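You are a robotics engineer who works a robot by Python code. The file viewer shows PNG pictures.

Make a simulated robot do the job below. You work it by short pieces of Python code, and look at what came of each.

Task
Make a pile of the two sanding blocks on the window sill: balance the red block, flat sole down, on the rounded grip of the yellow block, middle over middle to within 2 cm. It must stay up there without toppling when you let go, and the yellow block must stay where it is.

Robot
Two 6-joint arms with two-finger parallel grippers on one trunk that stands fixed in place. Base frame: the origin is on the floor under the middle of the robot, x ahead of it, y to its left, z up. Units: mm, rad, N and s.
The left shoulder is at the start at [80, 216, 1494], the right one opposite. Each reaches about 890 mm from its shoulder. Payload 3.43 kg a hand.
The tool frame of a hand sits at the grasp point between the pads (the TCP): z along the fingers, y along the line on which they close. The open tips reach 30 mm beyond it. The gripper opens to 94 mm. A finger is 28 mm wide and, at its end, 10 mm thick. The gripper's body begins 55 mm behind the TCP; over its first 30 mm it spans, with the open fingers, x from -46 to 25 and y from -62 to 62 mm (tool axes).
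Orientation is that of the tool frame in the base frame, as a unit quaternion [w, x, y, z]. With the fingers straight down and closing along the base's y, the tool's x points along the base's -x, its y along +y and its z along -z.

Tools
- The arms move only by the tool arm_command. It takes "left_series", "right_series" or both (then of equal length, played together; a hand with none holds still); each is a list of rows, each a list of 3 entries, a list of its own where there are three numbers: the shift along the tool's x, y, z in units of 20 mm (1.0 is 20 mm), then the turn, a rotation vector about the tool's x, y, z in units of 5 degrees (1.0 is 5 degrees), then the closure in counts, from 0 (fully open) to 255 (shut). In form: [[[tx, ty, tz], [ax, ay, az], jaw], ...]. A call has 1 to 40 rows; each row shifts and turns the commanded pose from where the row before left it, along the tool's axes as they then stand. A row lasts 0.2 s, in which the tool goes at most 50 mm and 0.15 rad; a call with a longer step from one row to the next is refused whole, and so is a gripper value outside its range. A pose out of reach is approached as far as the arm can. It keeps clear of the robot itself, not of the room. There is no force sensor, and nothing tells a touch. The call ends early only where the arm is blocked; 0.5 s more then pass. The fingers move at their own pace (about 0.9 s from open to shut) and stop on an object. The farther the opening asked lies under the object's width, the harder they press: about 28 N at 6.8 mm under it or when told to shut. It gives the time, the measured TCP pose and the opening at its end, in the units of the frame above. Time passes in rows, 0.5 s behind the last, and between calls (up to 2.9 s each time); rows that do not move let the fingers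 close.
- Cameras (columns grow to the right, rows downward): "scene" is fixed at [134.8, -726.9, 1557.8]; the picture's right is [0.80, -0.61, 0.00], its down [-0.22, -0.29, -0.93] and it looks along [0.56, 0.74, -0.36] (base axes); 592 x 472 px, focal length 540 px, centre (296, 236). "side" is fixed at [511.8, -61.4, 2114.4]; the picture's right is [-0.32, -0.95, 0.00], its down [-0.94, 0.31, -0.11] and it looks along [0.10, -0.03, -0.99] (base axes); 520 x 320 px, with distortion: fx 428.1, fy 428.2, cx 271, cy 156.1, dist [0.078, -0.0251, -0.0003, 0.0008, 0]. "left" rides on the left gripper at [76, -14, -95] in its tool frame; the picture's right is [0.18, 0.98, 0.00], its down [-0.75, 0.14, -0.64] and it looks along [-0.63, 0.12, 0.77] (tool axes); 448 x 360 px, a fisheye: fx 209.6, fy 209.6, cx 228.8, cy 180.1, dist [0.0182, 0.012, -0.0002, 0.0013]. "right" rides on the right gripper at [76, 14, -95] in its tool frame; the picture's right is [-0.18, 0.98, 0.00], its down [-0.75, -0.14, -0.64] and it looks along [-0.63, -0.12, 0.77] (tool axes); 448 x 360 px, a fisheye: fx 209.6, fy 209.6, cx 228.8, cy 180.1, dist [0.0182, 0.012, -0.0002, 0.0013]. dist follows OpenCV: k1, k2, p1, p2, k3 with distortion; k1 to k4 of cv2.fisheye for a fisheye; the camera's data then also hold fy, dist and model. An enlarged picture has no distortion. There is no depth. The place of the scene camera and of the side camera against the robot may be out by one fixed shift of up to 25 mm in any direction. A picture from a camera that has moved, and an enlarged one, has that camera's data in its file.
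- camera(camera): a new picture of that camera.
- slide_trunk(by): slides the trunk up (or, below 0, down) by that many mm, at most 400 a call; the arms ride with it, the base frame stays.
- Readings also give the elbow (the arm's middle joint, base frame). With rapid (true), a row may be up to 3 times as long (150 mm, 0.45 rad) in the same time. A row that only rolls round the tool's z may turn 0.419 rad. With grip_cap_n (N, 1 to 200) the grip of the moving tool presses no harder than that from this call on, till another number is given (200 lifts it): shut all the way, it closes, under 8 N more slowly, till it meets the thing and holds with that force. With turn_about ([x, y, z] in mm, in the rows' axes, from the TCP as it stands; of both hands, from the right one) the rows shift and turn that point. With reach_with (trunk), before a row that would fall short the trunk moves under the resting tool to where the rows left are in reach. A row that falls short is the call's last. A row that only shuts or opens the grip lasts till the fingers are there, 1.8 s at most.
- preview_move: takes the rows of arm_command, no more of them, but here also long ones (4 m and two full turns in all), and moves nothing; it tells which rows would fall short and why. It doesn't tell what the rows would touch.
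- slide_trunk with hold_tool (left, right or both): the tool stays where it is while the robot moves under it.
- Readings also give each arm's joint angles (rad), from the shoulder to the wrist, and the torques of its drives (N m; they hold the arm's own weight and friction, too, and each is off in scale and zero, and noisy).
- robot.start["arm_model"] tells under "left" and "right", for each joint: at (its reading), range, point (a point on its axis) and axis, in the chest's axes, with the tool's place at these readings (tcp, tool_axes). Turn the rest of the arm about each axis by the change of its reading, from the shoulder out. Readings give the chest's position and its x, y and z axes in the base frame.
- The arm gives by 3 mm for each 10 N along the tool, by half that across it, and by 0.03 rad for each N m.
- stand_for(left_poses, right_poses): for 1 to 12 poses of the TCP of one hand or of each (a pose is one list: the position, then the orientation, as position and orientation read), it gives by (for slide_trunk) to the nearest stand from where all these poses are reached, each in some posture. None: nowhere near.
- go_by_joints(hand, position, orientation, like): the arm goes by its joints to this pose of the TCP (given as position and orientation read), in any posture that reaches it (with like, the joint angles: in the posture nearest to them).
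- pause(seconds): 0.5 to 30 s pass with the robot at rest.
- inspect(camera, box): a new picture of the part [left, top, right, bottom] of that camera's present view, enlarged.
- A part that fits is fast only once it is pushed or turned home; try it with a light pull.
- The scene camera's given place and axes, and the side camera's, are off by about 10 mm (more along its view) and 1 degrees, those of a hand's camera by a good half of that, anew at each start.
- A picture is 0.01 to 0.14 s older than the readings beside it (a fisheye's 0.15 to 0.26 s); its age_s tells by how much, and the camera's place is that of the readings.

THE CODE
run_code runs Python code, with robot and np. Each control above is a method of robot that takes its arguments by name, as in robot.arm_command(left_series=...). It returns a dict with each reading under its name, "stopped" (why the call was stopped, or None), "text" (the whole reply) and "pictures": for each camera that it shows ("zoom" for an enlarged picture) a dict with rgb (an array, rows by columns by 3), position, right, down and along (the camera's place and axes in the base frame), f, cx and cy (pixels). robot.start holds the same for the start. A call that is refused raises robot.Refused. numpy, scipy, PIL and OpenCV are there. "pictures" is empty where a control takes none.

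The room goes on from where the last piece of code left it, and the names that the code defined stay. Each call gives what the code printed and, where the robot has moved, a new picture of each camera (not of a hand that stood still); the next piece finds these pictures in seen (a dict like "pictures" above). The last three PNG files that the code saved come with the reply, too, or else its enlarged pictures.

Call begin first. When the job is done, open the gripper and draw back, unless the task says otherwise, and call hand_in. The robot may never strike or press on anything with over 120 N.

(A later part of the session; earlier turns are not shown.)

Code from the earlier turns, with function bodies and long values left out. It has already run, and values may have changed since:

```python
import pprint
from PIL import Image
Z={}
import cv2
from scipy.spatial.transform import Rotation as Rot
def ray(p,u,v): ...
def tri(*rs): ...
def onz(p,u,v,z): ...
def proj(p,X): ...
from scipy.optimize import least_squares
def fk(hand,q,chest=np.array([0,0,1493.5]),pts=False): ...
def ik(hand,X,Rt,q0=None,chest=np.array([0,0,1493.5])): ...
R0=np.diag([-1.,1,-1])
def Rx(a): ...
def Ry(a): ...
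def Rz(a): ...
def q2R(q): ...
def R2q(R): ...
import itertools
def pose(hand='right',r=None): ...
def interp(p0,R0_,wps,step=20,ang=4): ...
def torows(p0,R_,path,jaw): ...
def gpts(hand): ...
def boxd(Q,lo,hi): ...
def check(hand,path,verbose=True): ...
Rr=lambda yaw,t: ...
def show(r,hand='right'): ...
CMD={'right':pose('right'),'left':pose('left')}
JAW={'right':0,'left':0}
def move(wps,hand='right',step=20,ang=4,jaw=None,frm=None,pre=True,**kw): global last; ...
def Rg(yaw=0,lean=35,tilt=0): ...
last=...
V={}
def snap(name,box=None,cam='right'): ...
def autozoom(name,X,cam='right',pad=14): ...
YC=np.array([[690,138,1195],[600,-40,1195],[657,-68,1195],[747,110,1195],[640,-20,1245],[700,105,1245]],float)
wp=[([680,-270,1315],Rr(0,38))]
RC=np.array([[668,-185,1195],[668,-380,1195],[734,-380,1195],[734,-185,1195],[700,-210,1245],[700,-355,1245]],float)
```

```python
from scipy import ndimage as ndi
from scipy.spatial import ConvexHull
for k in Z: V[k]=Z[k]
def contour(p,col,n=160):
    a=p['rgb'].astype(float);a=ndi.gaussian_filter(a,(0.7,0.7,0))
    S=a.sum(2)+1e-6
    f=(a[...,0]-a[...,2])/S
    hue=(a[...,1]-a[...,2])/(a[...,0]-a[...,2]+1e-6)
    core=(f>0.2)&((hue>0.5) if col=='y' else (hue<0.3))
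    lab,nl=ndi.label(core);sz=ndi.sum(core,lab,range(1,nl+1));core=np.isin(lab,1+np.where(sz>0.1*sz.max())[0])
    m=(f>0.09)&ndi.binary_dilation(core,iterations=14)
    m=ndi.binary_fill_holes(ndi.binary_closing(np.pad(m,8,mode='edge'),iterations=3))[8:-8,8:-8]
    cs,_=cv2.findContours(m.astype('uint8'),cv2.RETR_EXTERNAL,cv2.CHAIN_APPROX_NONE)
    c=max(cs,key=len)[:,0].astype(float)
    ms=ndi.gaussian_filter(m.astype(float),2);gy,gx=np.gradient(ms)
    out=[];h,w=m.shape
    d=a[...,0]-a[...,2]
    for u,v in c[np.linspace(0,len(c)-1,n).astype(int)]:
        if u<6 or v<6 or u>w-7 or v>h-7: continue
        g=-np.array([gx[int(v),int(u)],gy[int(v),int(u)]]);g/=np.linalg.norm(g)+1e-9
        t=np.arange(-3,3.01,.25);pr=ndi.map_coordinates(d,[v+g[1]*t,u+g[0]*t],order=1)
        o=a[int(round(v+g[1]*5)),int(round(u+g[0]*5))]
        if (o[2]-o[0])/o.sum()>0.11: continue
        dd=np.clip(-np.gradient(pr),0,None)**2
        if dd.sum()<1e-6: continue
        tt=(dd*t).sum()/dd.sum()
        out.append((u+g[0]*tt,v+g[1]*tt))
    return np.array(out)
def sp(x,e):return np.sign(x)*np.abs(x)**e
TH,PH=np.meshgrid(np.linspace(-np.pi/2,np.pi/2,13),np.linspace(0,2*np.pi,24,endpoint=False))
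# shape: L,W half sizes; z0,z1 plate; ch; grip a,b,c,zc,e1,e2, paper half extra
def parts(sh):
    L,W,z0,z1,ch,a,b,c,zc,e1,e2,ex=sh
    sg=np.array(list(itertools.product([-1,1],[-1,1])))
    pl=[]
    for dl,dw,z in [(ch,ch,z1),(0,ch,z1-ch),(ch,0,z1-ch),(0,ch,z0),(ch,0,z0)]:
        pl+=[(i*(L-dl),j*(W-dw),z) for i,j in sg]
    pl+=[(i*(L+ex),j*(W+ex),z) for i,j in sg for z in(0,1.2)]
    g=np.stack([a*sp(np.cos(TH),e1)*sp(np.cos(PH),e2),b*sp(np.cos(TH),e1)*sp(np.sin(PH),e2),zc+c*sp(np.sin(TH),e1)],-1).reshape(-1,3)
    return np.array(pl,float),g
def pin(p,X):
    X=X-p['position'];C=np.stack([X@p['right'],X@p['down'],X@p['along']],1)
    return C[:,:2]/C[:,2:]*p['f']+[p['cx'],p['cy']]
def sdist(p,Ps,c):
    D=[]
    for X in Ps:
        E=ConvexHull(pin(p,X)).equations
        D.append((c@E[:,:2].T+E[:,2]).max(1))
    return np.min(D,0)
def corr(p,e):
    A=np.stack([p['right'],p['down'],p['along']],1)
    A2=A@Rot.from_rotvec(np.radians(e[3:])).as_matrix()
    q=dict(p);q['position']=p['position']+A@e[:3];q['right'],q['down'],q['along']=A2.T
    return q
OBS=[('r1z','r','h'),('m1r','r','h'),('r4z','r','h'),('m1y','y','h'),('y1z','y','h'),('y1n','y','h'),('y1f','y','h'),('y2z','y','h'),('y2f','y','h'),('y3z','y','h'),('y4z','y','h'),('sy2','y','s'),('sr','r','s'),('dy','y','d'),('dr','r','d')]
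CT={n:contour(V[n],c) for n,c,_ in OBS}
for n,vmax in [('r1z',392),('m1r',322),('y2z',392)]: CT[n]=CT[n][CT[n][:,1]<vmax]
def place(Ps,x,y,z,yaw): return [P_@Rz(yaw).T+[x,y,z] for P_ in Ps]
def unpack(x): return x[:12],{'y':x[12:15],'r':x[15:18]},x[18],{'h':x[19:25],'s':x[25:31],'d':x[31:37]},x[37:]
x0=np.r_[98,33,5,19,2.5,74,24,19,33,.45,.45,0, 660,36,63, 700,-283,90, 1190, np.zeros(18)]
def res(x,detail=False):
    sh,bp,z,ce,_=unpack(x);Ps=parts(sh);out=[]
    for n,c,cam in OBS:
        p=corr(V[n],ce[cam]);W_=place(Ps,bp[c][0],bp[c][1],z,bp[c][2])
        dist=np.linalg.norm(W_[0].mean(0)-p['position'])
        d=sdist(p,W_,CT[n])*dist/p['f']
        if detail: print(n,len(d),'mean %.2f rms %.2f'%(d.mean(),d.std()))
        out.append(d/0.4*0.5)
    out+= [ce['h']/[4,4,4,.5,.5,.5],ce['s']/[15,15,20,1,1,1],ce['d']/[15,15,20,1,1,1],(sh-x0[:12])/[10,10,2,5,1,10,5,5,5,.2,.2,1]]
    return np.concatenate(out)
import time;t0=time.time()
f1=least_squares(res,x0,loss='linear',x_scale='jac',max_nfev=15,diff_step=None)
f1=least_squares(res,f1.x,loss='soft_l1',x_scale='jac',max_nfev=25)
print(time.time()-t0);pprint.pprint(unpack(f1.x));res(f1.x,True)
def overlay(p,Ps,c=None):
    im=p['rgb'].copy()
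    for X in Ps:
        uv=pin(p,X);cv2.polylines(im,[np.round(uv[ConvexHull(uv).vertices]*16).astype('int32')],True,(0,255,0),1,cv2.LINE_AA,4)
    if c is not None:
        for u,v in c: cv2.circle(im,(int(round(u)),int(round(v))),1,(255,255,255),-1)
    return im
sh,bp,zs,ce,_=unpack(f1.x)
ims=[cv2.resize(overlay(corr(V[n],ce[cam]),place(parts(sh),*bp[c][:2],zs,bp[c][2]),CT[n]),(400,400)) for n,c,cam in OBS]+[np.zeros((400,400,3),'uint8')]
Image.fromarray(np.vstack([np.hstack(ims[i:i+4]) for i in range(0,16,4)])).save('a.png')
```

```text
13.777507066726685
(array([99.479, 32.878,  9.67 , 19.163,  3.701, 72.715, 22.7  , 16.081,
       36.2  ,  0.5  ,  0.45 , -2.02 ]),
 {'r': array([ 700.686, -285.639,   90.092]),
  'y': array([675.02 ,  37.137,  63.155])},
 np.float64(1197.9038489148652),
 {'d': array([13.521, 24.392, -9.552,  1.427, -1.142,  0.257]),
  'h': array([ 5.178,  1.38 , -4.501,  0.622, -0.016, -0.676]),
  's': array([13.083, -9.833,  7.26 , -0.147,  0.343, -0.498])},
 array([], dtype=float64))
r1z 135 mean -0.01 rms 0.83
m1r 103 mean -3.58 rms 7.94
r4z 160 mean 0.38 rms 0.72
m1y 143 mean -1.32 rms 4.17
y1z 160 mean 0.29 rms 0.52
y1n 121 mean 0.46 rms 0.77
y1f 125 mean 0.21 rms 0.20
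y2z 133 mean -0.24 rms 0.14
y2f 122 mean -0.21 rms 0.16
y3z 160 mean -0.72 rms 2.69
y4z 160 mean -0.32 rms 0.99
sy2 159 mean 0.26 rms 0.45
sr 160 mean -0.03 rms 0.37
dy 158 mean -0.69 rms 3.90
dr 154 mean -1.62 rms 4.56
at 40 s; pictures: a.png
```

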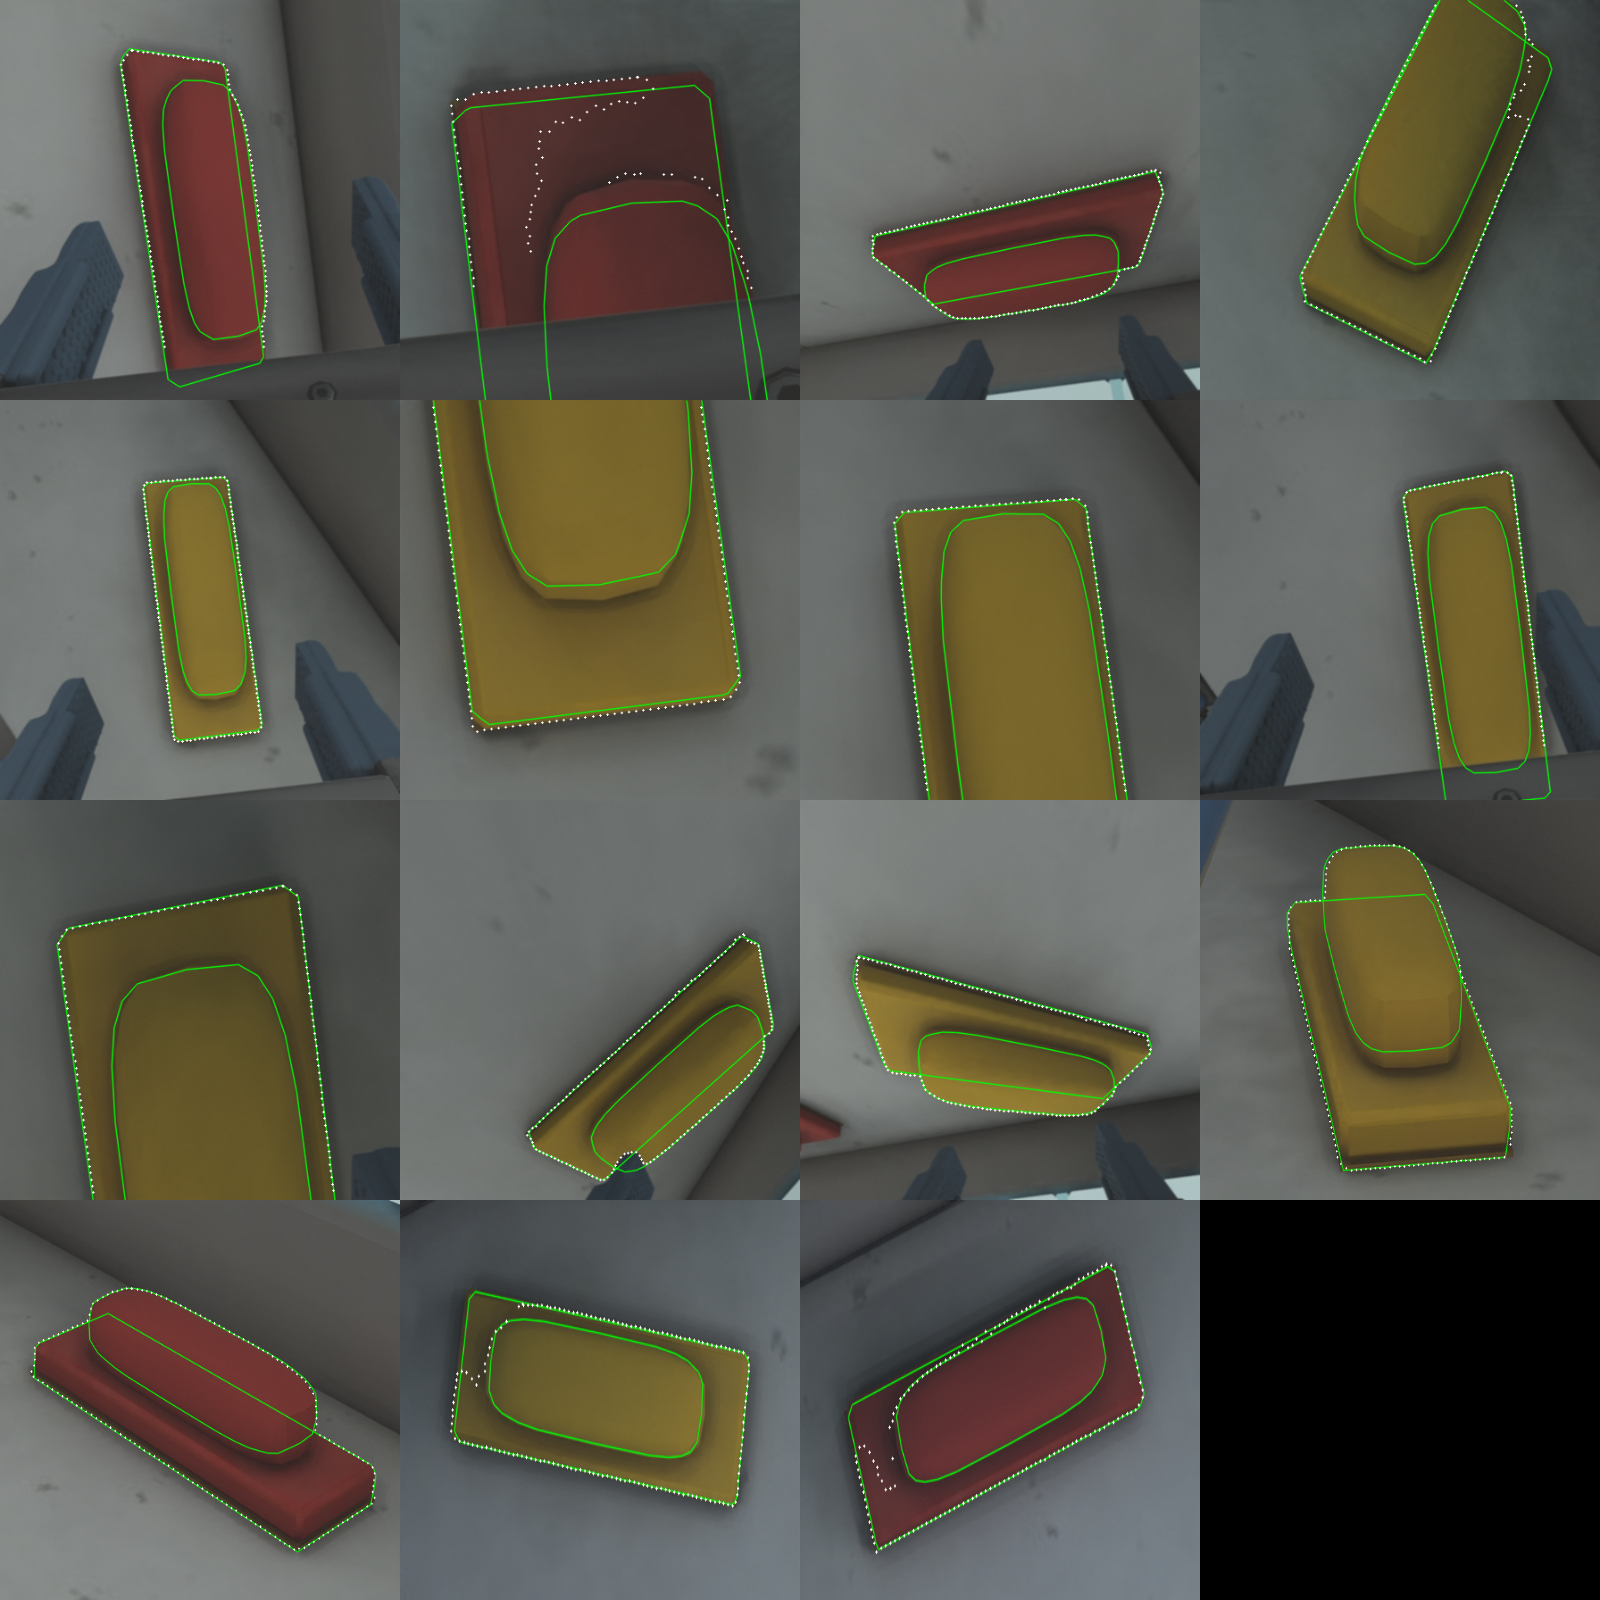

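```python
def contour(p,col,n=120):
    a=p['rgb'].astype(float);a=ndi.gaussian_filter(a,(0.7,0.7,0))
    S=a.sum(2)+1e-6
    f=(a[...,0]-a[...,2])/S
    hue=(a[...,1]-a[...,2])/(a[...,0]-a[...,2]+1e-6)
    core=(f>0.10)&((hue>0.5) if col=='y' else (hue<0.3))
    core=ndi.binary_opening(core,iterations=2)
    lab,nl=ndi.label(core);sz=ndi.sum(core,lab,range(1,nl+1));core=np.isin(lab,1+np.where(sz>0.2*sz.max())[0])
    m=(f>0.06)&ndi.binary_dilation(core,iterations=16)
    m=ndi.binary_fill_holes(ndi.binary_closing(np.pad(m,8,mode='edge'),iterations=3))[8:-8,8:-8]
    cs,_=cv2.findContours(m.astype('uint8'),cv2.RETR_EXTERNAL,cv2.CHAIN_APPROX_NONE)
    c=max(cs,key=len)[:,0].astype(float)
    ms=ndi.gaussian_filter(m.astype(float),2);gy,gx=np.gradient(ms)
    out=[];h,w=m.shape
    d=a[...,0]-a[...,2]
    for u,v in c[np.linspace(0,len(c)-1,n).astype(int)]:
        if u<6 or v<6 or u>w-7 or v>h-7: continue
        g=-np.array([gx[int(v),int(u)],gy[int(v),int(u)]]);g/=np.linalg.norm(g)+1e-9
        t=np.arange(-3,3.01,.25);pr=ndi.map_coordinates(d,[v+g[1]*t,u+g[0]*t],order=1)
        o=a[int(round(v+g[1]*5)),int(round(u+g[0]*5))]
        if (o[2]-o[0])/o.sum()>0.09: continue
        dd=np.clip(-np.gradient(pr),0,None)**2
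        if dd.sum()<1e-6: continue
        tt=(dd*t).sum()/dd.sum()
        out.append((u+g[0]*tt,v+g[1]*tt))
    return np.array(out)
CT={n:contour(V[n],c) for n,c,_ in OBS}
for n,vmax in [('r1z',392),('m1r',322),('y2z',392)]: CT[n]=CT[n][CT[n][:,1]<vmax]
for n,c,cam in OBS:
    if cam=='h':
        X,R=V[n]['tcp'];print(n,R.T@(V[n]['position']-X),R.T@V[n]['along'],V[n]['age_s'])
GR={'r1z':0,'m1r':1,'m1y':1,'r4z':2,'y1z':3,'y1n':3,'y1f':3,'y2z':4,'y2f':4,'y3z':5,'y4z':6}
sh0=np.array([98.5,32.8,5,19,2.5,74,23,17.5,35,.45,.45,0])
def res2(x,detail=False):
    sh,bp,z,ce,rest=unpack(x);sc=rest[:3];pv=rest[3:].reshape(-1,6)
    PS={'y':parts(sh)};PS['r']=[P_*(1+sc) for P_ in PS['y']];out=[]
    for n,c,cam in OBS:
        p=corr(V[n],ce[cam]+(pv[GR[n]] if cam=='h' else 0));W_=place(PS[c],bp[c][0],bp[c][1],z,bp[c][2])
        dist=np.linalg.norm(W_[0].mean(0)-p['position'])
        d=sdist(p,W_,CT[n])*dist/p['f']
        if detail: print(n,len(d),'med %.2f mad %.2f'%(np.median(d),np.median(abs(d))))
        d=d/0.4;out.append(np.sign(d)*np.sqrt(np.log1p(d*d))*0.7)
    out+= [ce['h']/[4,4,4,.5,.5,.5],ce['s']/[15,15,20,1,1,1],ce['d']/[15,15,20,1,1,1],(sh-sh0)/[10,10,.5,5,.5,10,5,5,5,.2,.2,.3],sc/.03,(pv/[.5,.5,.5,.12,.12,.12]).ravel()]
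    return np.concatenate(out)
x1=np.r_[sh0,f1.x[12:37],np.zeros(3+42)]
t0=time.time()
f2=least_squares(res2,x1,x_scale='jac',max_nfev=40)
print(time.time()-t0);pprint.pprint(unpack(f2.x)[:4]);print(f2.x[37:40],f2.x[40:].reshape(-1,6));res2(f2.x,True)
print('sd',np.sqrt(np.diag(np.linalg.inv(f2.jac.T@f2.jac)))[:40])
sh,bp,zs,ce,rest=unpack(f2.x);pv=rest[3:].reshape(-1,6)
ims=[cv2.resize(overlay(corr(V[n],ce[cam]+(pv[GR[n]] if cam=='h' else 0)),place([P_*(1+rest[:3]*(c=='r')) for P_ in parts(sh)],*bp[c][:2],zs,bp[c][2]),CT[n]),(400,400)) for n,c,cam in OBS]+[np.zeros((400,400,3),'uint8')]
Image.fromarray(np.vstack([np.hstack(ims[i:i+4]) for i in range(0,16,4)])).save('a.png')
```

```text
r1z [ 75.52   14.724 -93.255] [-0.632 -0.119  0.766] 0.181
m1r [ 76.747  15.39  -93.222] [-0.63  -0.118  0.768] 0.166
r4z [ 76.915  15.173 -94.703] [-0.631 -0.119  0.767] 0.172
m1y [ 76.747  15.39  -93.222] [-0.63  -0.118  0.768] 0.166
y1z [ 77.122  14.36  -96.517] [-0.629 -0.118  0.768] 0.169
y1n [ 77.122  14.36  -96.517] [-0.629 -0.118  0.768] 0.169
y1f [ 77.122  14.36  -96.517] [-0.629 -0.118  0.768] 0.169
y2z [ 76.15   13.829 -93.521] [-0.631 -0.117  0.767] 0.171
y2f [ 76.15   13.829 -93.521] [-0.631 -0.117  0.767] 0.171
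y3z [ 76.197  14.046 -94.048] [-0.63  -0.12   0.767] 0.199
y4z [ 75.727  13.513 -94.114] [-0.631 -0.118  0.767] 0.184
22.250895500183105
(array([99.803, 32.861,  5.05 , 18.475,  3.211, 74.283, 22.566, 16.98 ,
       36.304,  0.636,  0.483, -0.398]),
 {'r': array([ 700.05 , -285.659,   89.951]),
  'y': array([674.379,  36.407,  62.963])},
 np.float64(1199.490128404536),
 {'d': array([-0.647,  3.557, -8.874,  0.094, -0.186,  0.291]),
  'h': array([ 4.003,  1.997, -7.19 ,  0.422,  0.075, -0.474]),
  's': array([  7.823, -12.65 ,   1.952,  -0.281,   0.618,  -0.486])})
[-0.002 -0.001 -0.004] [[-0.482 -0.484 -0.324  0.158 -0.096  0.019]
 [-0.182  1.263 -0.71  -0.141 -0.069  0.006]
 [ 0.167  0.066  0.371 -0.054  0.071  0.018]
 [ 0.39  -1.165  1.567  0.031  0.081 -0.092]
 [ 0.041 -0.062 -0.164  0.029  0.019 -0.009]
 [ 0.465  0.435 -0.248 -0.066  0.07   0.032]
 [-0.337 -0.022 -0.604  0.067 -0.07  -0.   ]]
r1z 101 med 0.01 mad 0.10
m1r 80 med 0.10 mad 0.10
r4z 120 med 0.01 mad 0.08
m1y 108 med -0.04 mad 0.07
y1z 120 med 0.05 mad 0.08
y1n 90 med -0.01 mad 0.04
y1f 94 med 0.04 mad 0.05
y2z 100 med -0.00 mad 0.04
y2f 91 med -0.03 mad 0.04
y3z 110 med -0.01 mad 0.10
y4z 120 med 0.01 mad 0.08
sy2 120 med 0.01 mad 0.06
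sr 120 med -0.05 mad 0.08
dy 120 med -0.02 mad 0.04
dr 120 med -0.03 mad 0.07
sd [0.237 0.085 0.484 0.197 0.159 0.334 0.146 0.714 0.761 0.038 0.012 0.089
 0.999 0.603 0.092 1.128 0.814 0.102 0.939 0.656 0.937 1.246 0.102 0.097
 0.093 1.973 1.814 2.554 0.11  0.114 0.103 4.269 7.451 2.502 0.46  0.25
 0.09  0.002 0.002 0.004]
at 40 s; pictures: a.png
```

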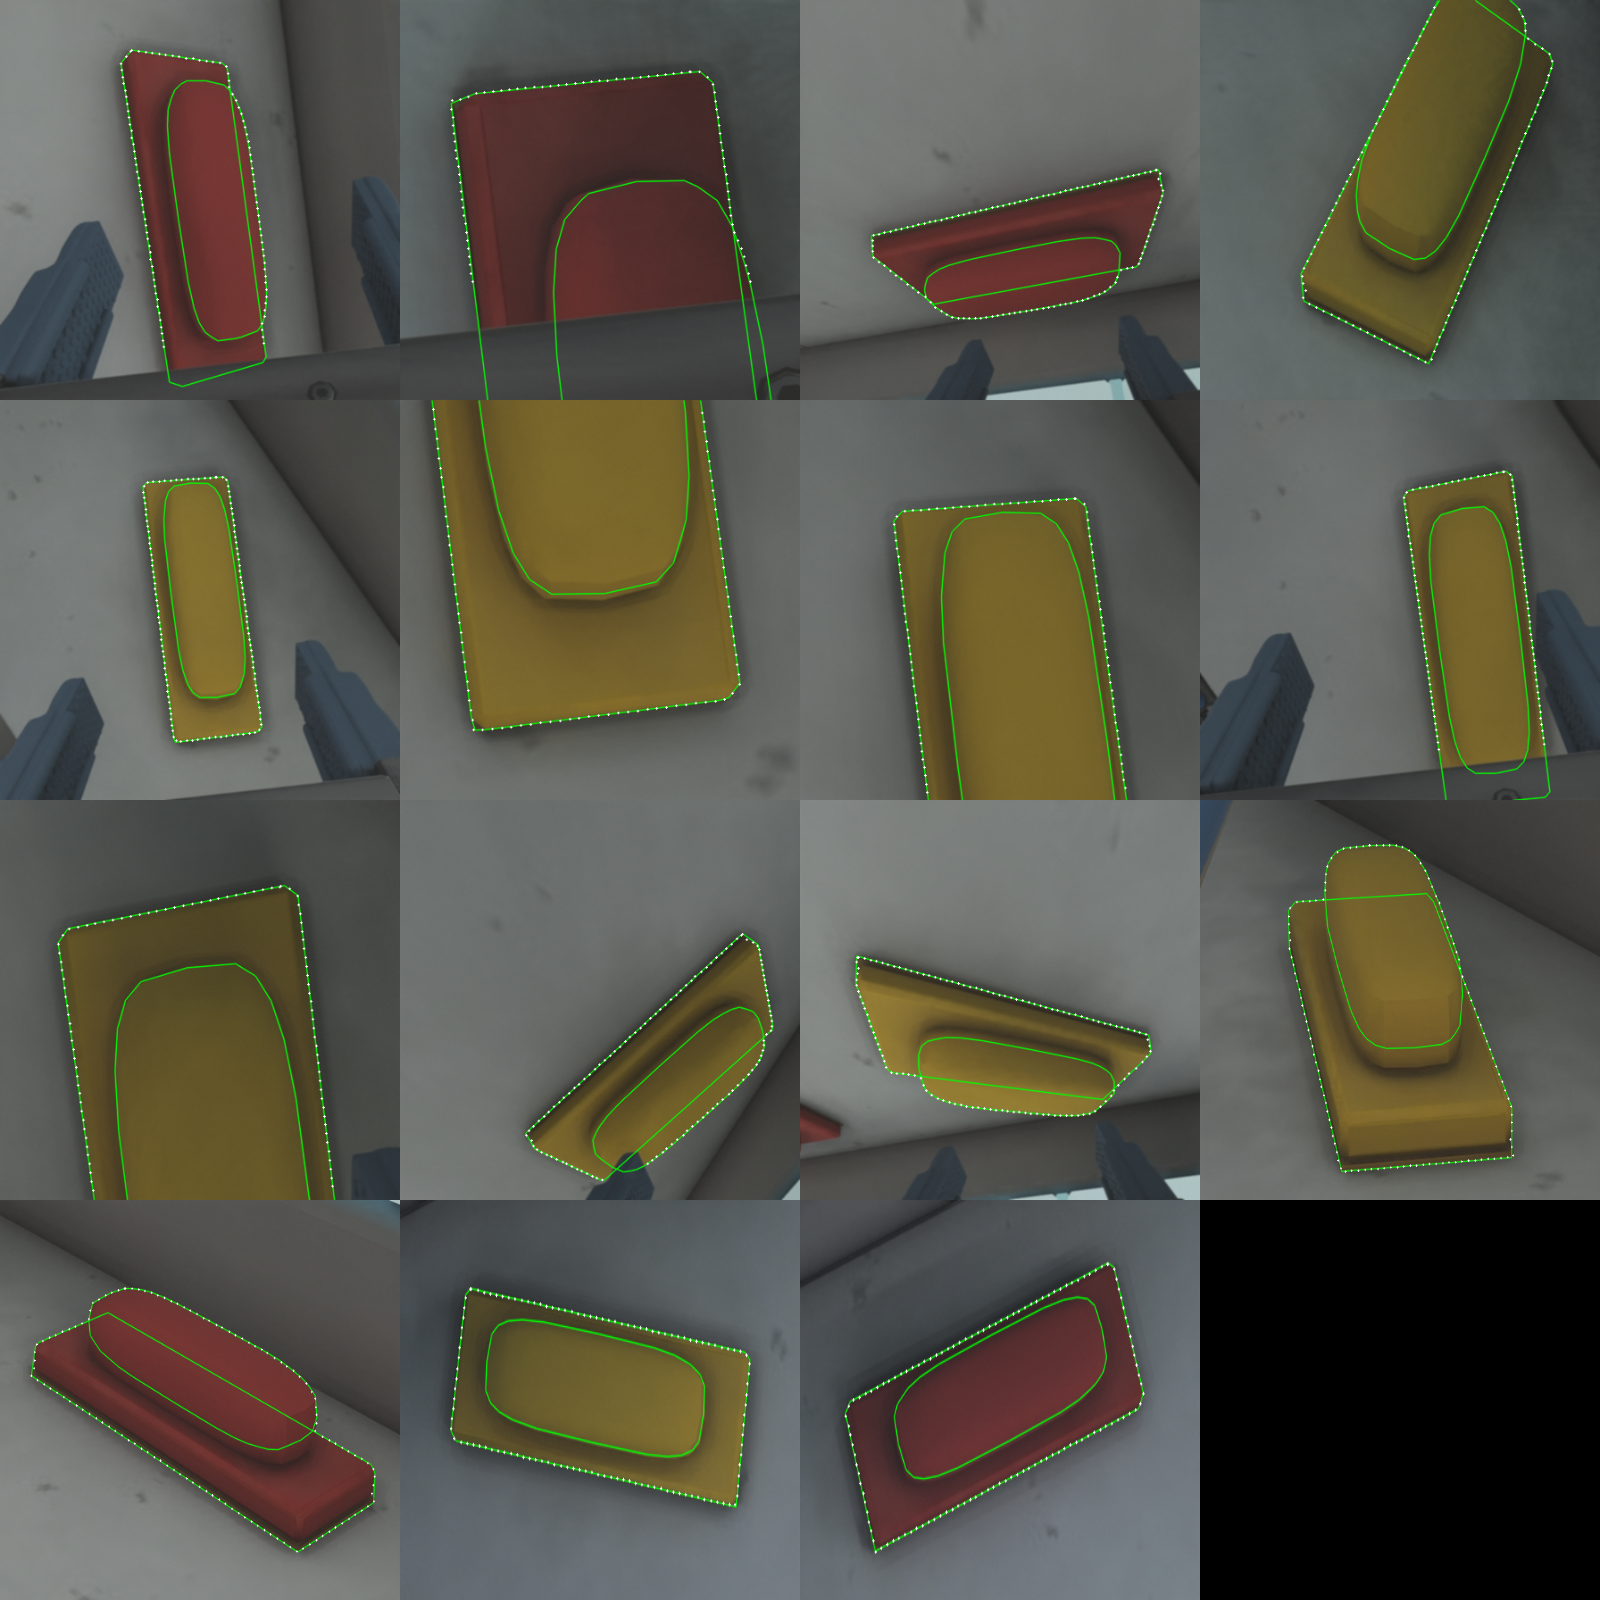

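```python
ch=np.array([0,0,1505.])
for lean in (35,40,45):
    print(lean)
    for X,R in [([700,-296,1254],Rg(0,lean,0)),([700,-296,1264],Rg(0,lean,0)),([700,-296,1274],Rg(0,lean,0)),([700,-315,1275],Rg(0,lean,0)),([700,-330,1295],Rg(0,lean,0)),([700,-330,1295],Rg(0,lean,8)),([700,-200,1285],Rg(0,lean,8)),([690,-100,1325],Rg(-15,lean,5)),([670,27,1307],Rg(-27,lean,0)),([670,27,1360],Rg(-27,lean,0))]:
        q,m,e=ik('right',np.array(X),R,[.3,.8,0,1.5,.7,-2,1.6],ch);print('  ',X,q,m,e)
```

```text
35
   [700, -296, 1254] [ 0.309  1.075  0.     0.788  0.64  -1.986  1.491] 0.021 0.0
   [700, -296, 1264] [ 0.309  1.085 -0.     0.801  0.646 -2.004  1.506] 0.004 0.0
   [700, -296, 1274] [ 0.309  1.095  0.     0.811  0.652 -2.02   1.519] -0.013 0.0
   [700, -315, 1275] [ 0.336  1.127 -0.     0.749  0.642 -2.011  1.476] -0.004 0.0
   [700, -330, 1295] [ 0.358  1.176 -0.     0.708  0.643 -2.03   1.463] -0.023 0.0
   [700, -330, 1295] [ 0.371  1.071  0.     0.924  0.69  -2.012  1.455] -0.004 0.0
   [700, -200, 1285] [ 0.169  0.937  0.     1.172  0.692 -1.984  1.686] 0.023 0.0
   [690, -100, 1325] [-0.01   0.892 -0.     1.413  0.615 -1.963  2.156] 0.044 0.0
   [670, 27, 1307] [-0.251  0.836 -0.     1.468  0.463 -1.841  2.525] 0.166 0.0
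   [670, 27, 1360] [-0.251  0.931  0.     1.47   0.477 -1.927  2.571] 0.08 0.0
40
   [700, -296, 1254] [ 0.33   1.09   0.     0.723  0.72  -1.967  1.477] 0.04 0.0
   [700, -296, 1264] [ 0.33   1.098  0.     0.739  0.727 -1.985  1.494] 0.023 0.0
   [700, -296, 1274] [ 0.33   1.107 -0.     0.752  0.733 -2.001  1.51 ] 0.006 0.0
   [700, -315, 1275] [ 0.357  1.144  0.     0.678  0.72  -1.991  1.462] 0.016 0.0
   [700, -330, 1295] [ 0.378  1.196  0.     0.631  0.72  -2.008  1.449] -0.001 0.0
   [700, -330, 1295] [ 0.39   1.086 -0.     0.858  0.771 -1.996  1.443] 0.011 0.0
   [700, -200, 1285] [ 0.192  0.935  0.     1.139  0.782 -1.962  1.681] 0.045 0.0
   [690, -100, 1325] [ 0.014  0.868  0.     1.426  0.701 -1.916  2.161] 0.092 0.0
   [670, 27, 1307] [-0.232  0.796  0.     1.511  0.525 -1.779  2.526] 0.229 0.0
   [670, 27, 1360] [-0.232  0.89   0.     1.518  0.538 -1.866  2.578] 0.142 0.0
45
   [700, -296, 1254] [ 0.348  1.11  -0.     0.645  0.796 -1.946  1.455] 0.061 0.0
   [700, -296, 1264] [ 0.348  1.115  0.     0.666  0.803 -1.964  1.475] 0.043 0.0
   [700, -296, 1274] [ 0.348  1.121  0.     0.683  0.811 -1.981  1.494] 0.026 0.0
   [700, -315, 1275] [ 0.375  1.167  0.     0.591  0.794 -1.968  1.438] 0.04 0.0
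   [700, -330, 1295] [ 0.396  1.225 -0.     0.533  0.792 -1.982  1.422] 0.025 0.0
   [700, -330, 1295] [ 0.408  1.105 -0.     0.781  0.848 -1.98   1.422] 0.028 0.0
   [700, -200, 1285] [ 0.212  0.934  0.     1.101  0.868 -1.94   1.672] 0.068 0.0
   [690, -100, 1325] [ 0.038  0.843 -0.     1.433  0.784 -1.866  2.159] 0.141 0.0
   [670, 27, 1307] [-0.213  0.757  0.     1.546  0.587 -1.711  2.52 ] 0.296 0.0
   [670, 27, 1360] [-0.213  0.849  0.     1.559  0.598 -1.799  2.58 ] 0.208 0.0
at 40 s; pictures: none, as the robot has not moved
```

```python
RP=np.array([*bp['r'][:2],zs]);YP=np.array([*bp['y'][:2],zs]);YYAW=bp['y'][2]
PARTS=parts(sh)
def blockclear(path,hand='right'):
    G=np.array([(x,y,z) for x in(-14,0,14) for y in(-60,-47,47,60) for z in(30,15,0,-30)]+[(x,y,z) for x in(-46,25) for y in np.linspace(-62,62,9) for z in(-55,-85)]+[(-65,y,-90) for y in(-20,0,20)]+[(76+x,14+y,-95+z) for x in(-20,20) for y in(-20,20) for z in(-30,10)],float)
    out=[]
    for X,R in path:
        Q=G@R.T+X;d=[]
        for B,yaw in[(RP,90),(YP,YYAW)]:
            q=(Q-B)@Rz(yaw);d.append(min(boxd(q,(-100,-33,0),(100,33,18.5)),boxd(q,(-75,-23,0),(75,23,53.5))))
        out.append(d)
    return np.round(np.array(out).T)
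def settle(t=0.8):
    global last
    last=robot.pause(seconds=t);X,R=pose()
    print('settled',X,'err',X-CMD['right'][0],np.degrees(Rot.from_matrix(R@CMD['right'][1].T).as_rotvec()),'open',last['right_opening'],'tau',last['right_joint torques'])
wp=[([665,-290,1322],Rz(5)@Ry(-42)@R0@Rz(50)),([672,-305,1315],Rg(0,42,27)),([697,-315,1292],Rg(0,42,9)),([700,-308,1272],Rg(0,42,0))]
path=interp(*CMD['right'],wp,step=15,ang=8)
check('right',path);print(blockclear(path))
```

```text
[ 678. -273. 1316.] [ 0.13  0.67  0.    1.83  0.1  -1.83  0.06] 0.175 sill/win/cab/arm [ 83.  72. 295.  97.] elb [ 332. -248. 1245.]
[ 675. -277. 1317.] [ 0.14  0.67  0.    1.84  0.12 -1.83  0.19] 0.175 sill/win/cab/arm [ 79.  69. 292.  98.] elb [ 330. -251. 1243.]
[ 672. -280. 1318.] [ 0.15  0.66 -0.    1.85  0.14 -1.83  0.32] 0.178 sill/win/cab/arm [ 76.  66. 289.  99.] elb [ 328. -254. 1241.]
[ 670. -283. 1320.] [ 0.17  0.65 -0.    1.87  0.16 -1.83  0.45] 0.182 sill/win/cab/arm [ 73.  64. 287.  99.] elb [ 325. -257. 1239.]
[ 668. -287. 1321.] [ 0.18  0.64 -0.    1.88  0.17 -1.82  0.58] 0.187 sill/win/cab/arm [ 70.  63. 285. 100.] elb [ 323. -259. 1237.]
[ 665. -290. 1322.] [ 0.19  0.63  0.    1.9   0.19 -1.81  0.71] 0.194 sill/win/cab/arm [ 68.  62. 285. 101.] elb [ 320. -262. 1235.]
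[ 666. -292. 1321.] [ 0.22  0.67  0.    1.84  0.28 -1.87  0.81] 0.142 sill/win/cab/arm [ 65.  59. 279. 102.] elb [ 328. -271. 1245.]
[ 667. -294. 1320.] [ 0.25  0.71  0.    1.78  0.37 -1.9   0.91] 0.102 sill/win/cab/arm [ 64.  56. 273. 100.] elb [ 335. -281. 1253.]
[ 668. -296. 1319.] [ 0.28  0.74 -0.    1.72  0.46 -1.93  1.01] 0.074 sill/win/cab/arm [ 64.  54. 268. 100.] elb [ 340. -290. 1262.]
[ 668. -298. 1318.] [ 0.31  0.76  0.    1.65  0.56 -1.95  1.11] 0.057 sill/win/cab/arm [ 63.  52. 264. 101.] elb [ 344. -300. 1269.]
[ 669. -299. 1318.] [ 0.34  0.79 -0.    1.59  0.65 -1.96  1.2 ] 0.049 sill/win/cab/arm [ 61.  50. 260. 102.] elb [ 346. -309. 1275.]
[ 670. -301. 1317.] [ 0.36  0.81 -0.    1.52  0.75 -1.96  1.29] 0.049 sill/win/cab/arm [ 61.  48. 254. 103.] elb [ 348. -317. 1281.]
[ 671. -303. 1316.] [ 0.39  0.82  0.    1.45  0.84 -1.95  1.38] 0.055 sill/win/cab/arm [ 62.  46. 246. 104.] elb [ 349. -325. 1286.]
[ 672. -305. 1315.] [ 0.41  0.84 -0.    1.38  0.93 -1.94  1.46] 0.066 sill/win/cab/arm [ 65.  45. 239. 104.] elb [ 349. -332. 1290.]
[ 680. -308. 1307.] [ 0.4   0.9  -0.    1.25  0.9  -1.97  1.48] 0.036 sill/win/cab/arm [ 61.  37. 237. 108.] elb [ 362. -334. 1308.]
[ 689. -312. 1300.] [ 0.39  0.96  0.    1.1   0.86 -1.99  1.48] 0.017 sill/win/cab/arm [ 59.  30. 235. 116.] elb [ 374. -336. 1329.]
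[ 697. -315. 1292.] [ 0.38  1.04 -0.    0.92  0.82 -1.99  1.47] 0.013 sill/win/cab/arm [ 56.  24. 232. 131.] elb [ 388. -338. 1354.]
[ 698. -312. 1282.] [ 0.37  1.08 -0.    0.81  0.79 -1.99  1.48] 0.012 sill/win/cab/arm [ 51.  22. 232. 139.] elb [ 395. -337. 1368.]
[ 700. -308. 1272.] [ 0.35  1.13  0.    0.67  0.75 -1.98  1.47] 0.025 sill/win/cab/arm [ 45.  20. 233. 150.] elb [ 402. -335. 1386.]
[[ 25.  22.  22.  24.  25.  27.  25.  24.  23.  25.  27.  29.  32.  35.
   30.  26.  22.  23.  24.]
 [164. 170. 178. 186. 196. 206. 211. 216. 220. 224. 225. 222. 220. 218.
  219. 221. 224. 219. 214.]]
at 40 s; pictures: none, as the robot has not moved
```

```python
r=move(wp[:2],step=12,ang=5)
r=move(wp[2:],step=6,ang=2.5);settle(1.5)
p=snap('g1',[140,30,330,220])
Image.fromarray(overlay(corr(p,ce['h']),place(PARTS,*RP,90))).save('a.png')
p=snap('g1s',[330,170,500,340],'scene')
```

```text
t 44.8 stopped None pos [673.2, -307.3, 1315.7] ori [-0.094, 0.584, 0.701, 0.399] open 94.1 
 q [0.41, 0.845, 0.0, 1.367, 0.93, -1.943, 1.461] tau [0.52, 15.7, 1.0, 4.8, 0.69, 0.3, 0.0] chest [0.1, -0.2, 1505.0]
 err [ 1.2 -2.3  0.7] [-0.018  0.296 -0.01 ]
t 47.8 stopped None pos [701.9, -308.8, 1272.0] ori [-0.253, 0.659, 0.661, 0.252] open 94.1 
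 q [0.354, 1.143, 0.0, 0.66, 0.752, -1.979, 1.463] tau [0.36, 18.02, 0.97, 5.72, 0.68, -0.14, -0.01] chest [-0.0, 0.1, 1505.0]
 err [ 1.9 -0.8  0. ] [-0.129  0.018  0.18 ]
settled [ 702.  -308.8 1272. ] err [ 2.  -0.8  0. ] [-0.082 -0.029  0.076] open 94.1 tau [0.12, 18.65, 0.92, 5.29, 0.6, -0.2, -0.06]
at 49 s; pictures: scene, right, side, g1.png, a.png, g1s.png
```

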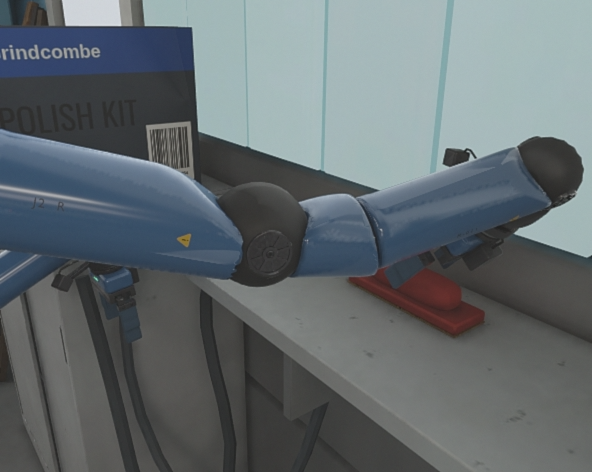

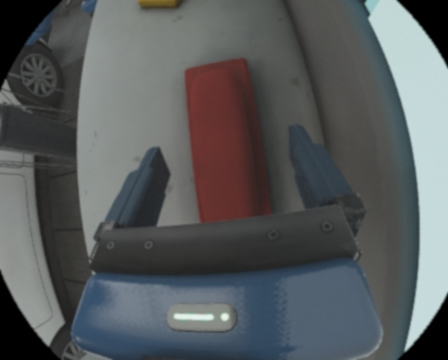

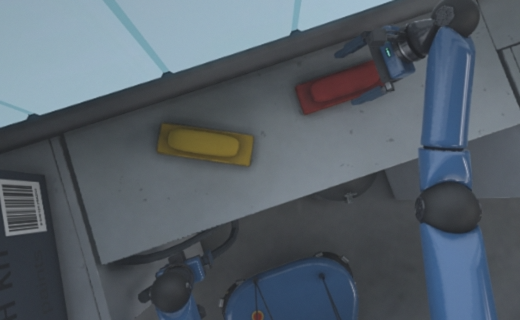

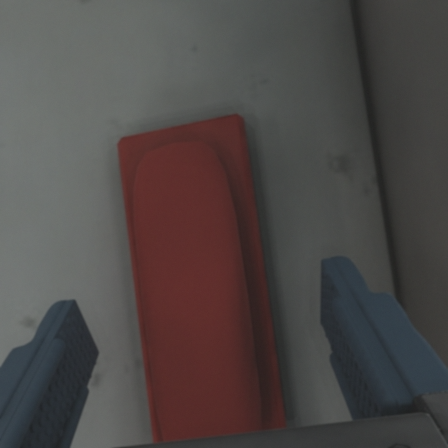

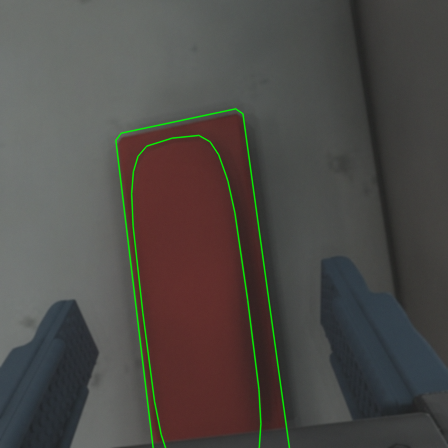

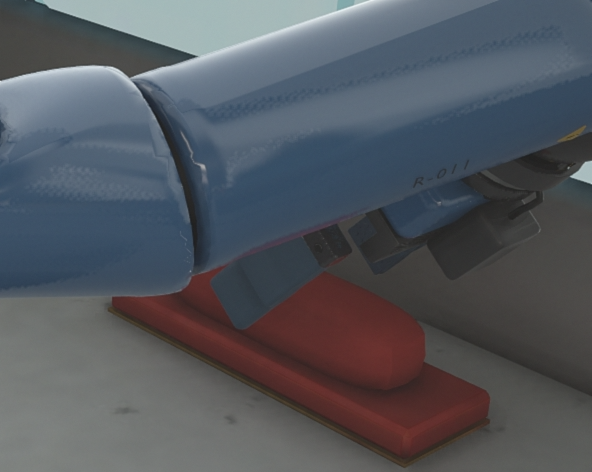

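```python
OBS.append(('g1','r','h'));GR['g1']=7
CT['g1']=contour(V['g1'],'r');CT['g1']=CT['g1'][CT['g1'][:,1]<415]
f3=least_squares(res2,np.r_[f2.x,np.zeros(6)],x_scale='jac',max_nfev=40)
pprint.pprint(unpack(f3.x)[:4]);print(f3.x[37:40],f3.x[40:].reshape(-1,6))
def fingers(X,R,op):
    return [np.array([(x,sg*(op/2+y),z) for x in(-14,14) for y in(0,10) for z in(30,5)],float)@R.T+X for sg in(-1,1)]
X,R=pose()
p=snap('f1',[100,90,360,260])
ims=[overlay(corr(p,e),fingers(X,R,94.1)) for e in (np.zeros(6),unpack(f3.x)[3]['h'])]
Image.fromarray(np.hstack(ims)).resize((1792,896),Image.BICUBIC).save('a.png')
p=snap('f1s',[370,230,460,302],'scene')
Image.fromarray(overlay(corr(p,unpack(f3.x)[3]['s']),fingers(X,R,94.1)+place(PARTS,*RP,90))).save('b.png')
```

```text
(array([99.978, 32.926,  5.068, 18.472,  3.22 , 74.428, 22.617, 17.069,
       36.281,  0.635,  0.484, -0.414]),
 {'r': array([ 700.036, -286.02 ,   89.943]),
  'y': array([674.381,  36.57 ,  62.951])},
 np.float64(1199.1309977526928),
 {'d': array([ -0.445,   3.531, -10.093,   0.083,  -0.194,   0.299]),
  'h': array([ 3.827,  1.865, -7.394,  0.425,  0.083, -0.462]),
  's': array([  7.729, -12.493,   0.628,  -0.29 ,   0.621,  -0.473])})
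[-0.002 -0.001 -0.004] [[-0.469 -0.28  -0.229  0.093 -0.091  0.004]
 [-0.164  1.515 -0.672 -0.169 -0.061  0.002]
 [ 0.052  0.058  0.415 -0.057  0.049  0.004]
 [ 0.389 -1.085  1.624  0.004  0.081 -0.091]
 [ 0.054 -0.041 -0.092  0.019  0.019 -0.008]
 [ 0.505  0.414 -0.273 -0.061  0.074  0.04 ]
 [-0.191 -0.082 -0.598  0.07  -0.056  0.02 ]
 [-0.116 -0.47  -0.29   0.126 -0.01   0.003]]
at 49 s; pictures: a.png, f1s.png, b.png
```

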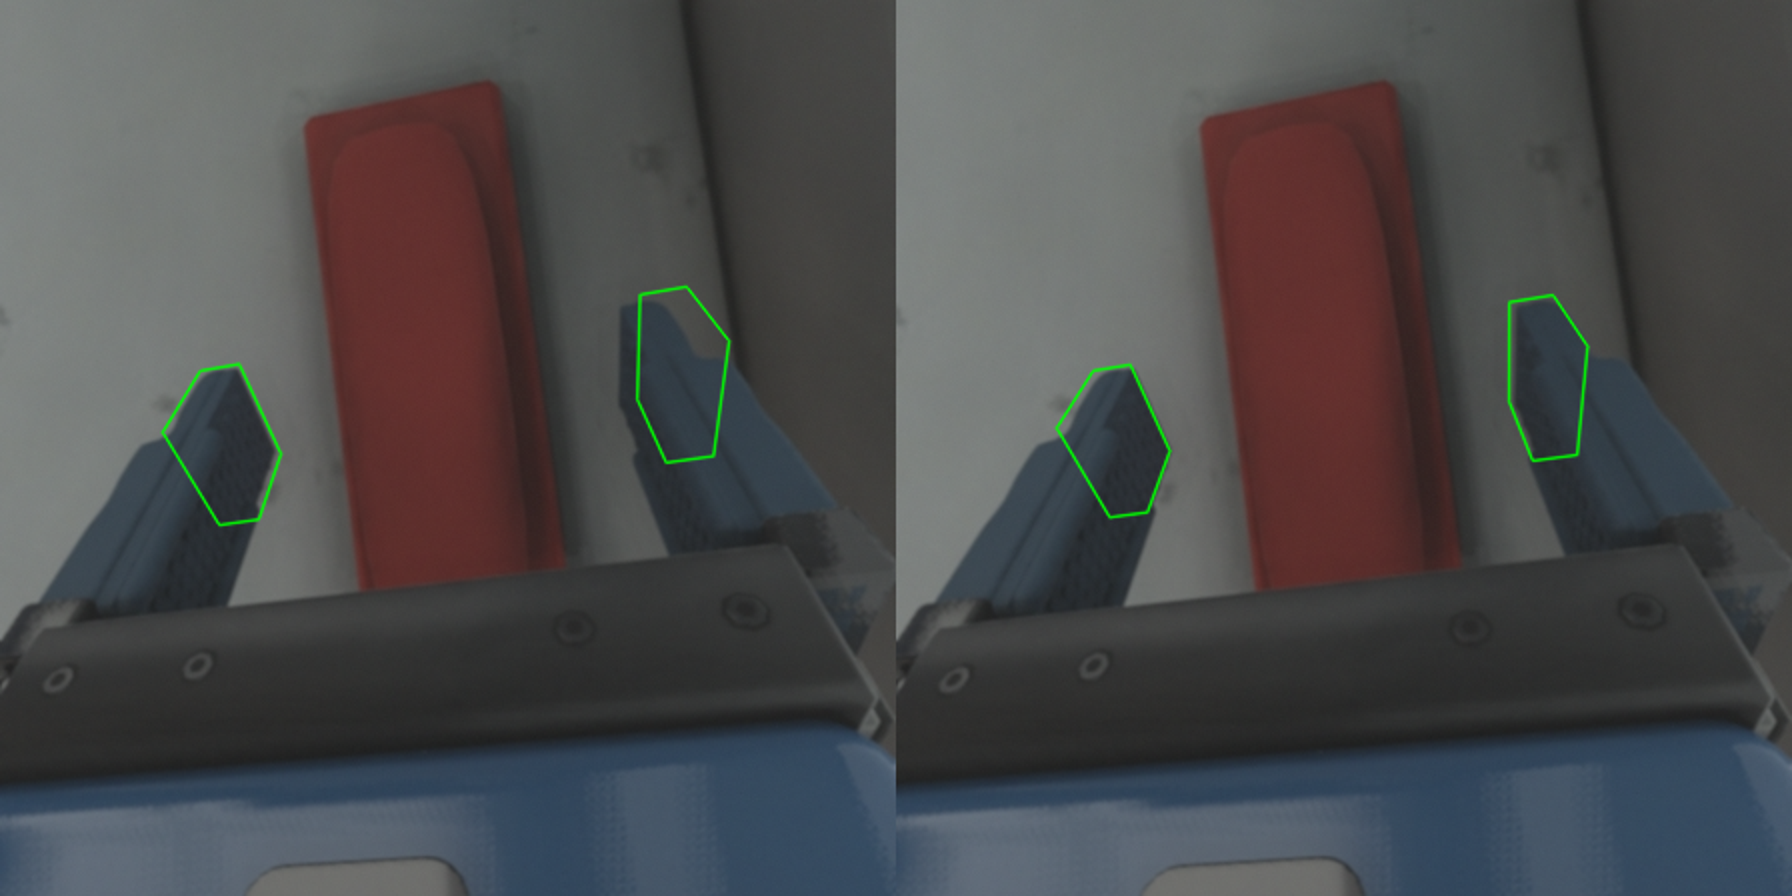

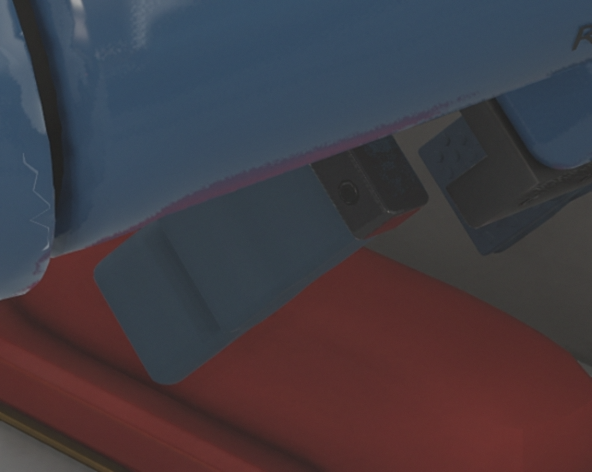

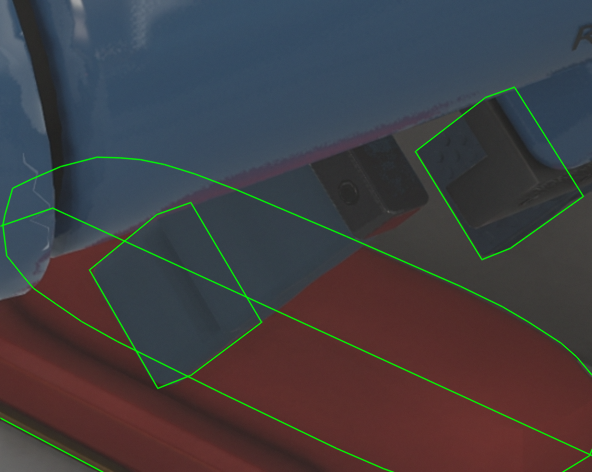

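```python
sh,bp,zs,ce,rest=unpack(f3.x);PARTS=parts(sh);PARTSR=[P_*(1+rest[:3]) for P_ in PARTS]
RP=np.array([*bp['r'][:2],zs]);YP=np.array([*bp['y'][:2],zs]);YYAW=bp['y'][2]
def goto(X,R,step=4,ang=1.5,t=0.8,comp=True):
    X=np.array(X,float)
    if comp:
        x,r_=pose();dX=x-CMD['right'][0];dR=r_@CMD['right'][1].T
        X=X-dX;R=dR.T@R
    move([(X,R)],step=step,ang=ang);settle(t)
goto([700,-297,1254],Rg(0,42,0),step=3)
p=snap('g2',[140,30,330,220])
Image.fromarray(overlay(corr(p,ce['h']),place(PARTSR,*RP,90))).save('a.png')
p=snap('g2s',[345,230,495,345],'scene')
```

```text
t 51.2 stopped None pos [700.0, -296.1, 1253.2] ori [-0.253, 0.66, 0.661, 0.253] open 94.1 
 q [0.339, 1.091, 0.0, 0.712, 0.752, -1.967, 1.475] tau [-0.18, 18.41, 0.97, 5.54, 0.65, -0.18, -0.03] chest [0.1, -0.0, 1505.0]
 err [ 2.   0.1 -0.8] [-0.164 -0.058  0.151]
settled [ 699.9 -296.4 1253.4] err [ 1.9 -0.2 -0.6] [-0.164 -0.058  0.151] open 94.1 tau [0.43, 18.5, 0.92, 5.49, 0.62, -0.19, -0.01]
at 52 s; pictures: scene, right, side, g2.png, a.png, g2s.png
```

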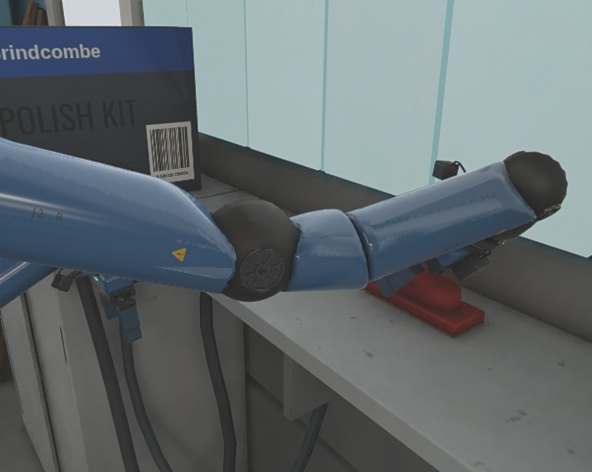

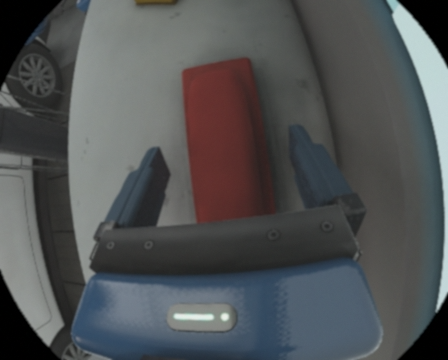

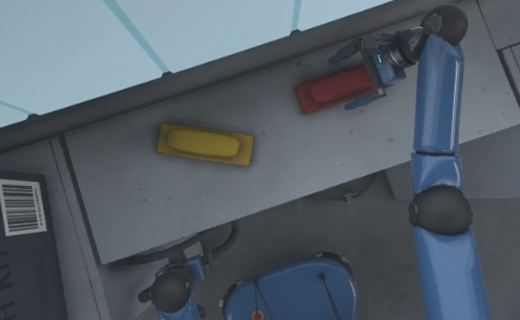

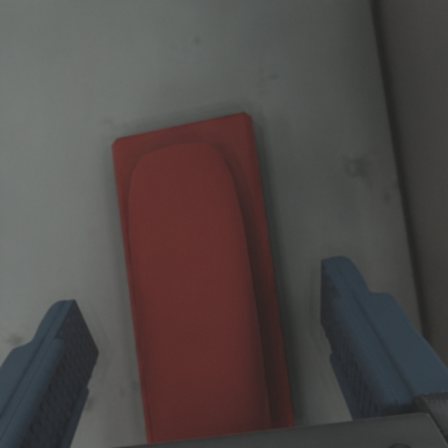

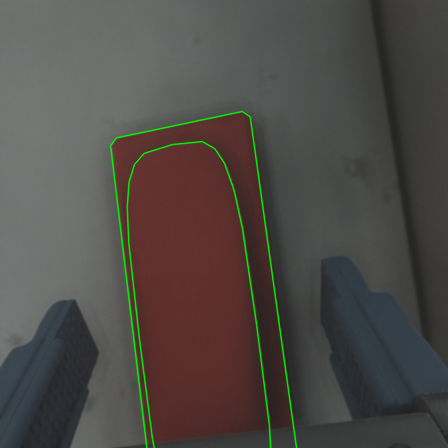

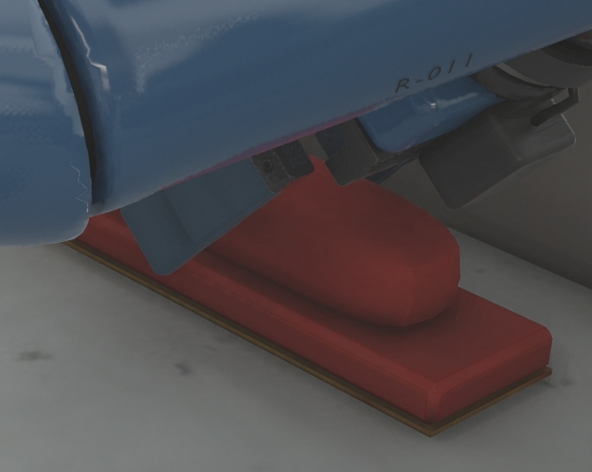

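```python
def jaws(seq,**kw):
    global last
    last=robot.arm_command(right_series=[[[0,0,0],[0,0,0],int(j)] for j in seq],**kw);JAW['right']=int(seq[-1]);show(last)
jaws([30,60,90,110,110])
jaws([120,130,140,150,160,170,170]);settle(0.6)
p=snap('g3',[140,30,330,220])
Image.fromarray(overlay(corr(p,ce['h']),place(PARTSR,*RP,90))).save('a.png')
p=snap('g3s',[345,230,495,345],'scene')
Image.fromarray(overlay(corr(p,ce['s']),place(PARTSR,*RP,90))).save('b.png')
```

```text
t 54.2 stopped None pos [699.8, -295.6, 1253.4] ori [-0.254, 0.66, 0.66, 0.253] open 53.2 
 q [0.339, 1.094, 0.0, 0.702, 0.752, -1.965, 1.473] tau [0.29, 18.43, 1.46, 5.32, 0.6, -0.16, -0.01] chest [0.1, -0.0, 1505.0]
t 56.5 stopped None pos [699.5, -296.3, 1254.1] ori [-0.254, 0.66, 0.66, 0.254] open 44.4 
 q [0.339, 1.096, 0.0, 0.7, 0.752, -1.963, 1.471] tau [0.54, 17.8, 0.93, 5.23, 0.42, -0.09, 0.01] chest [-0.3, 0.2, 1505.0]
settled [ 699.5 -296.3 1254.1] err [ 1.5 -0.1  0.1] [ 0.016 -0.029  0.076] open 44.4 tau [0.2, 17.65, 1.14, 5.38, 0.44, -0.11, -0.06]
at 57 s; pictures: scene, right, side, a.png, g3s.png, b.png
```

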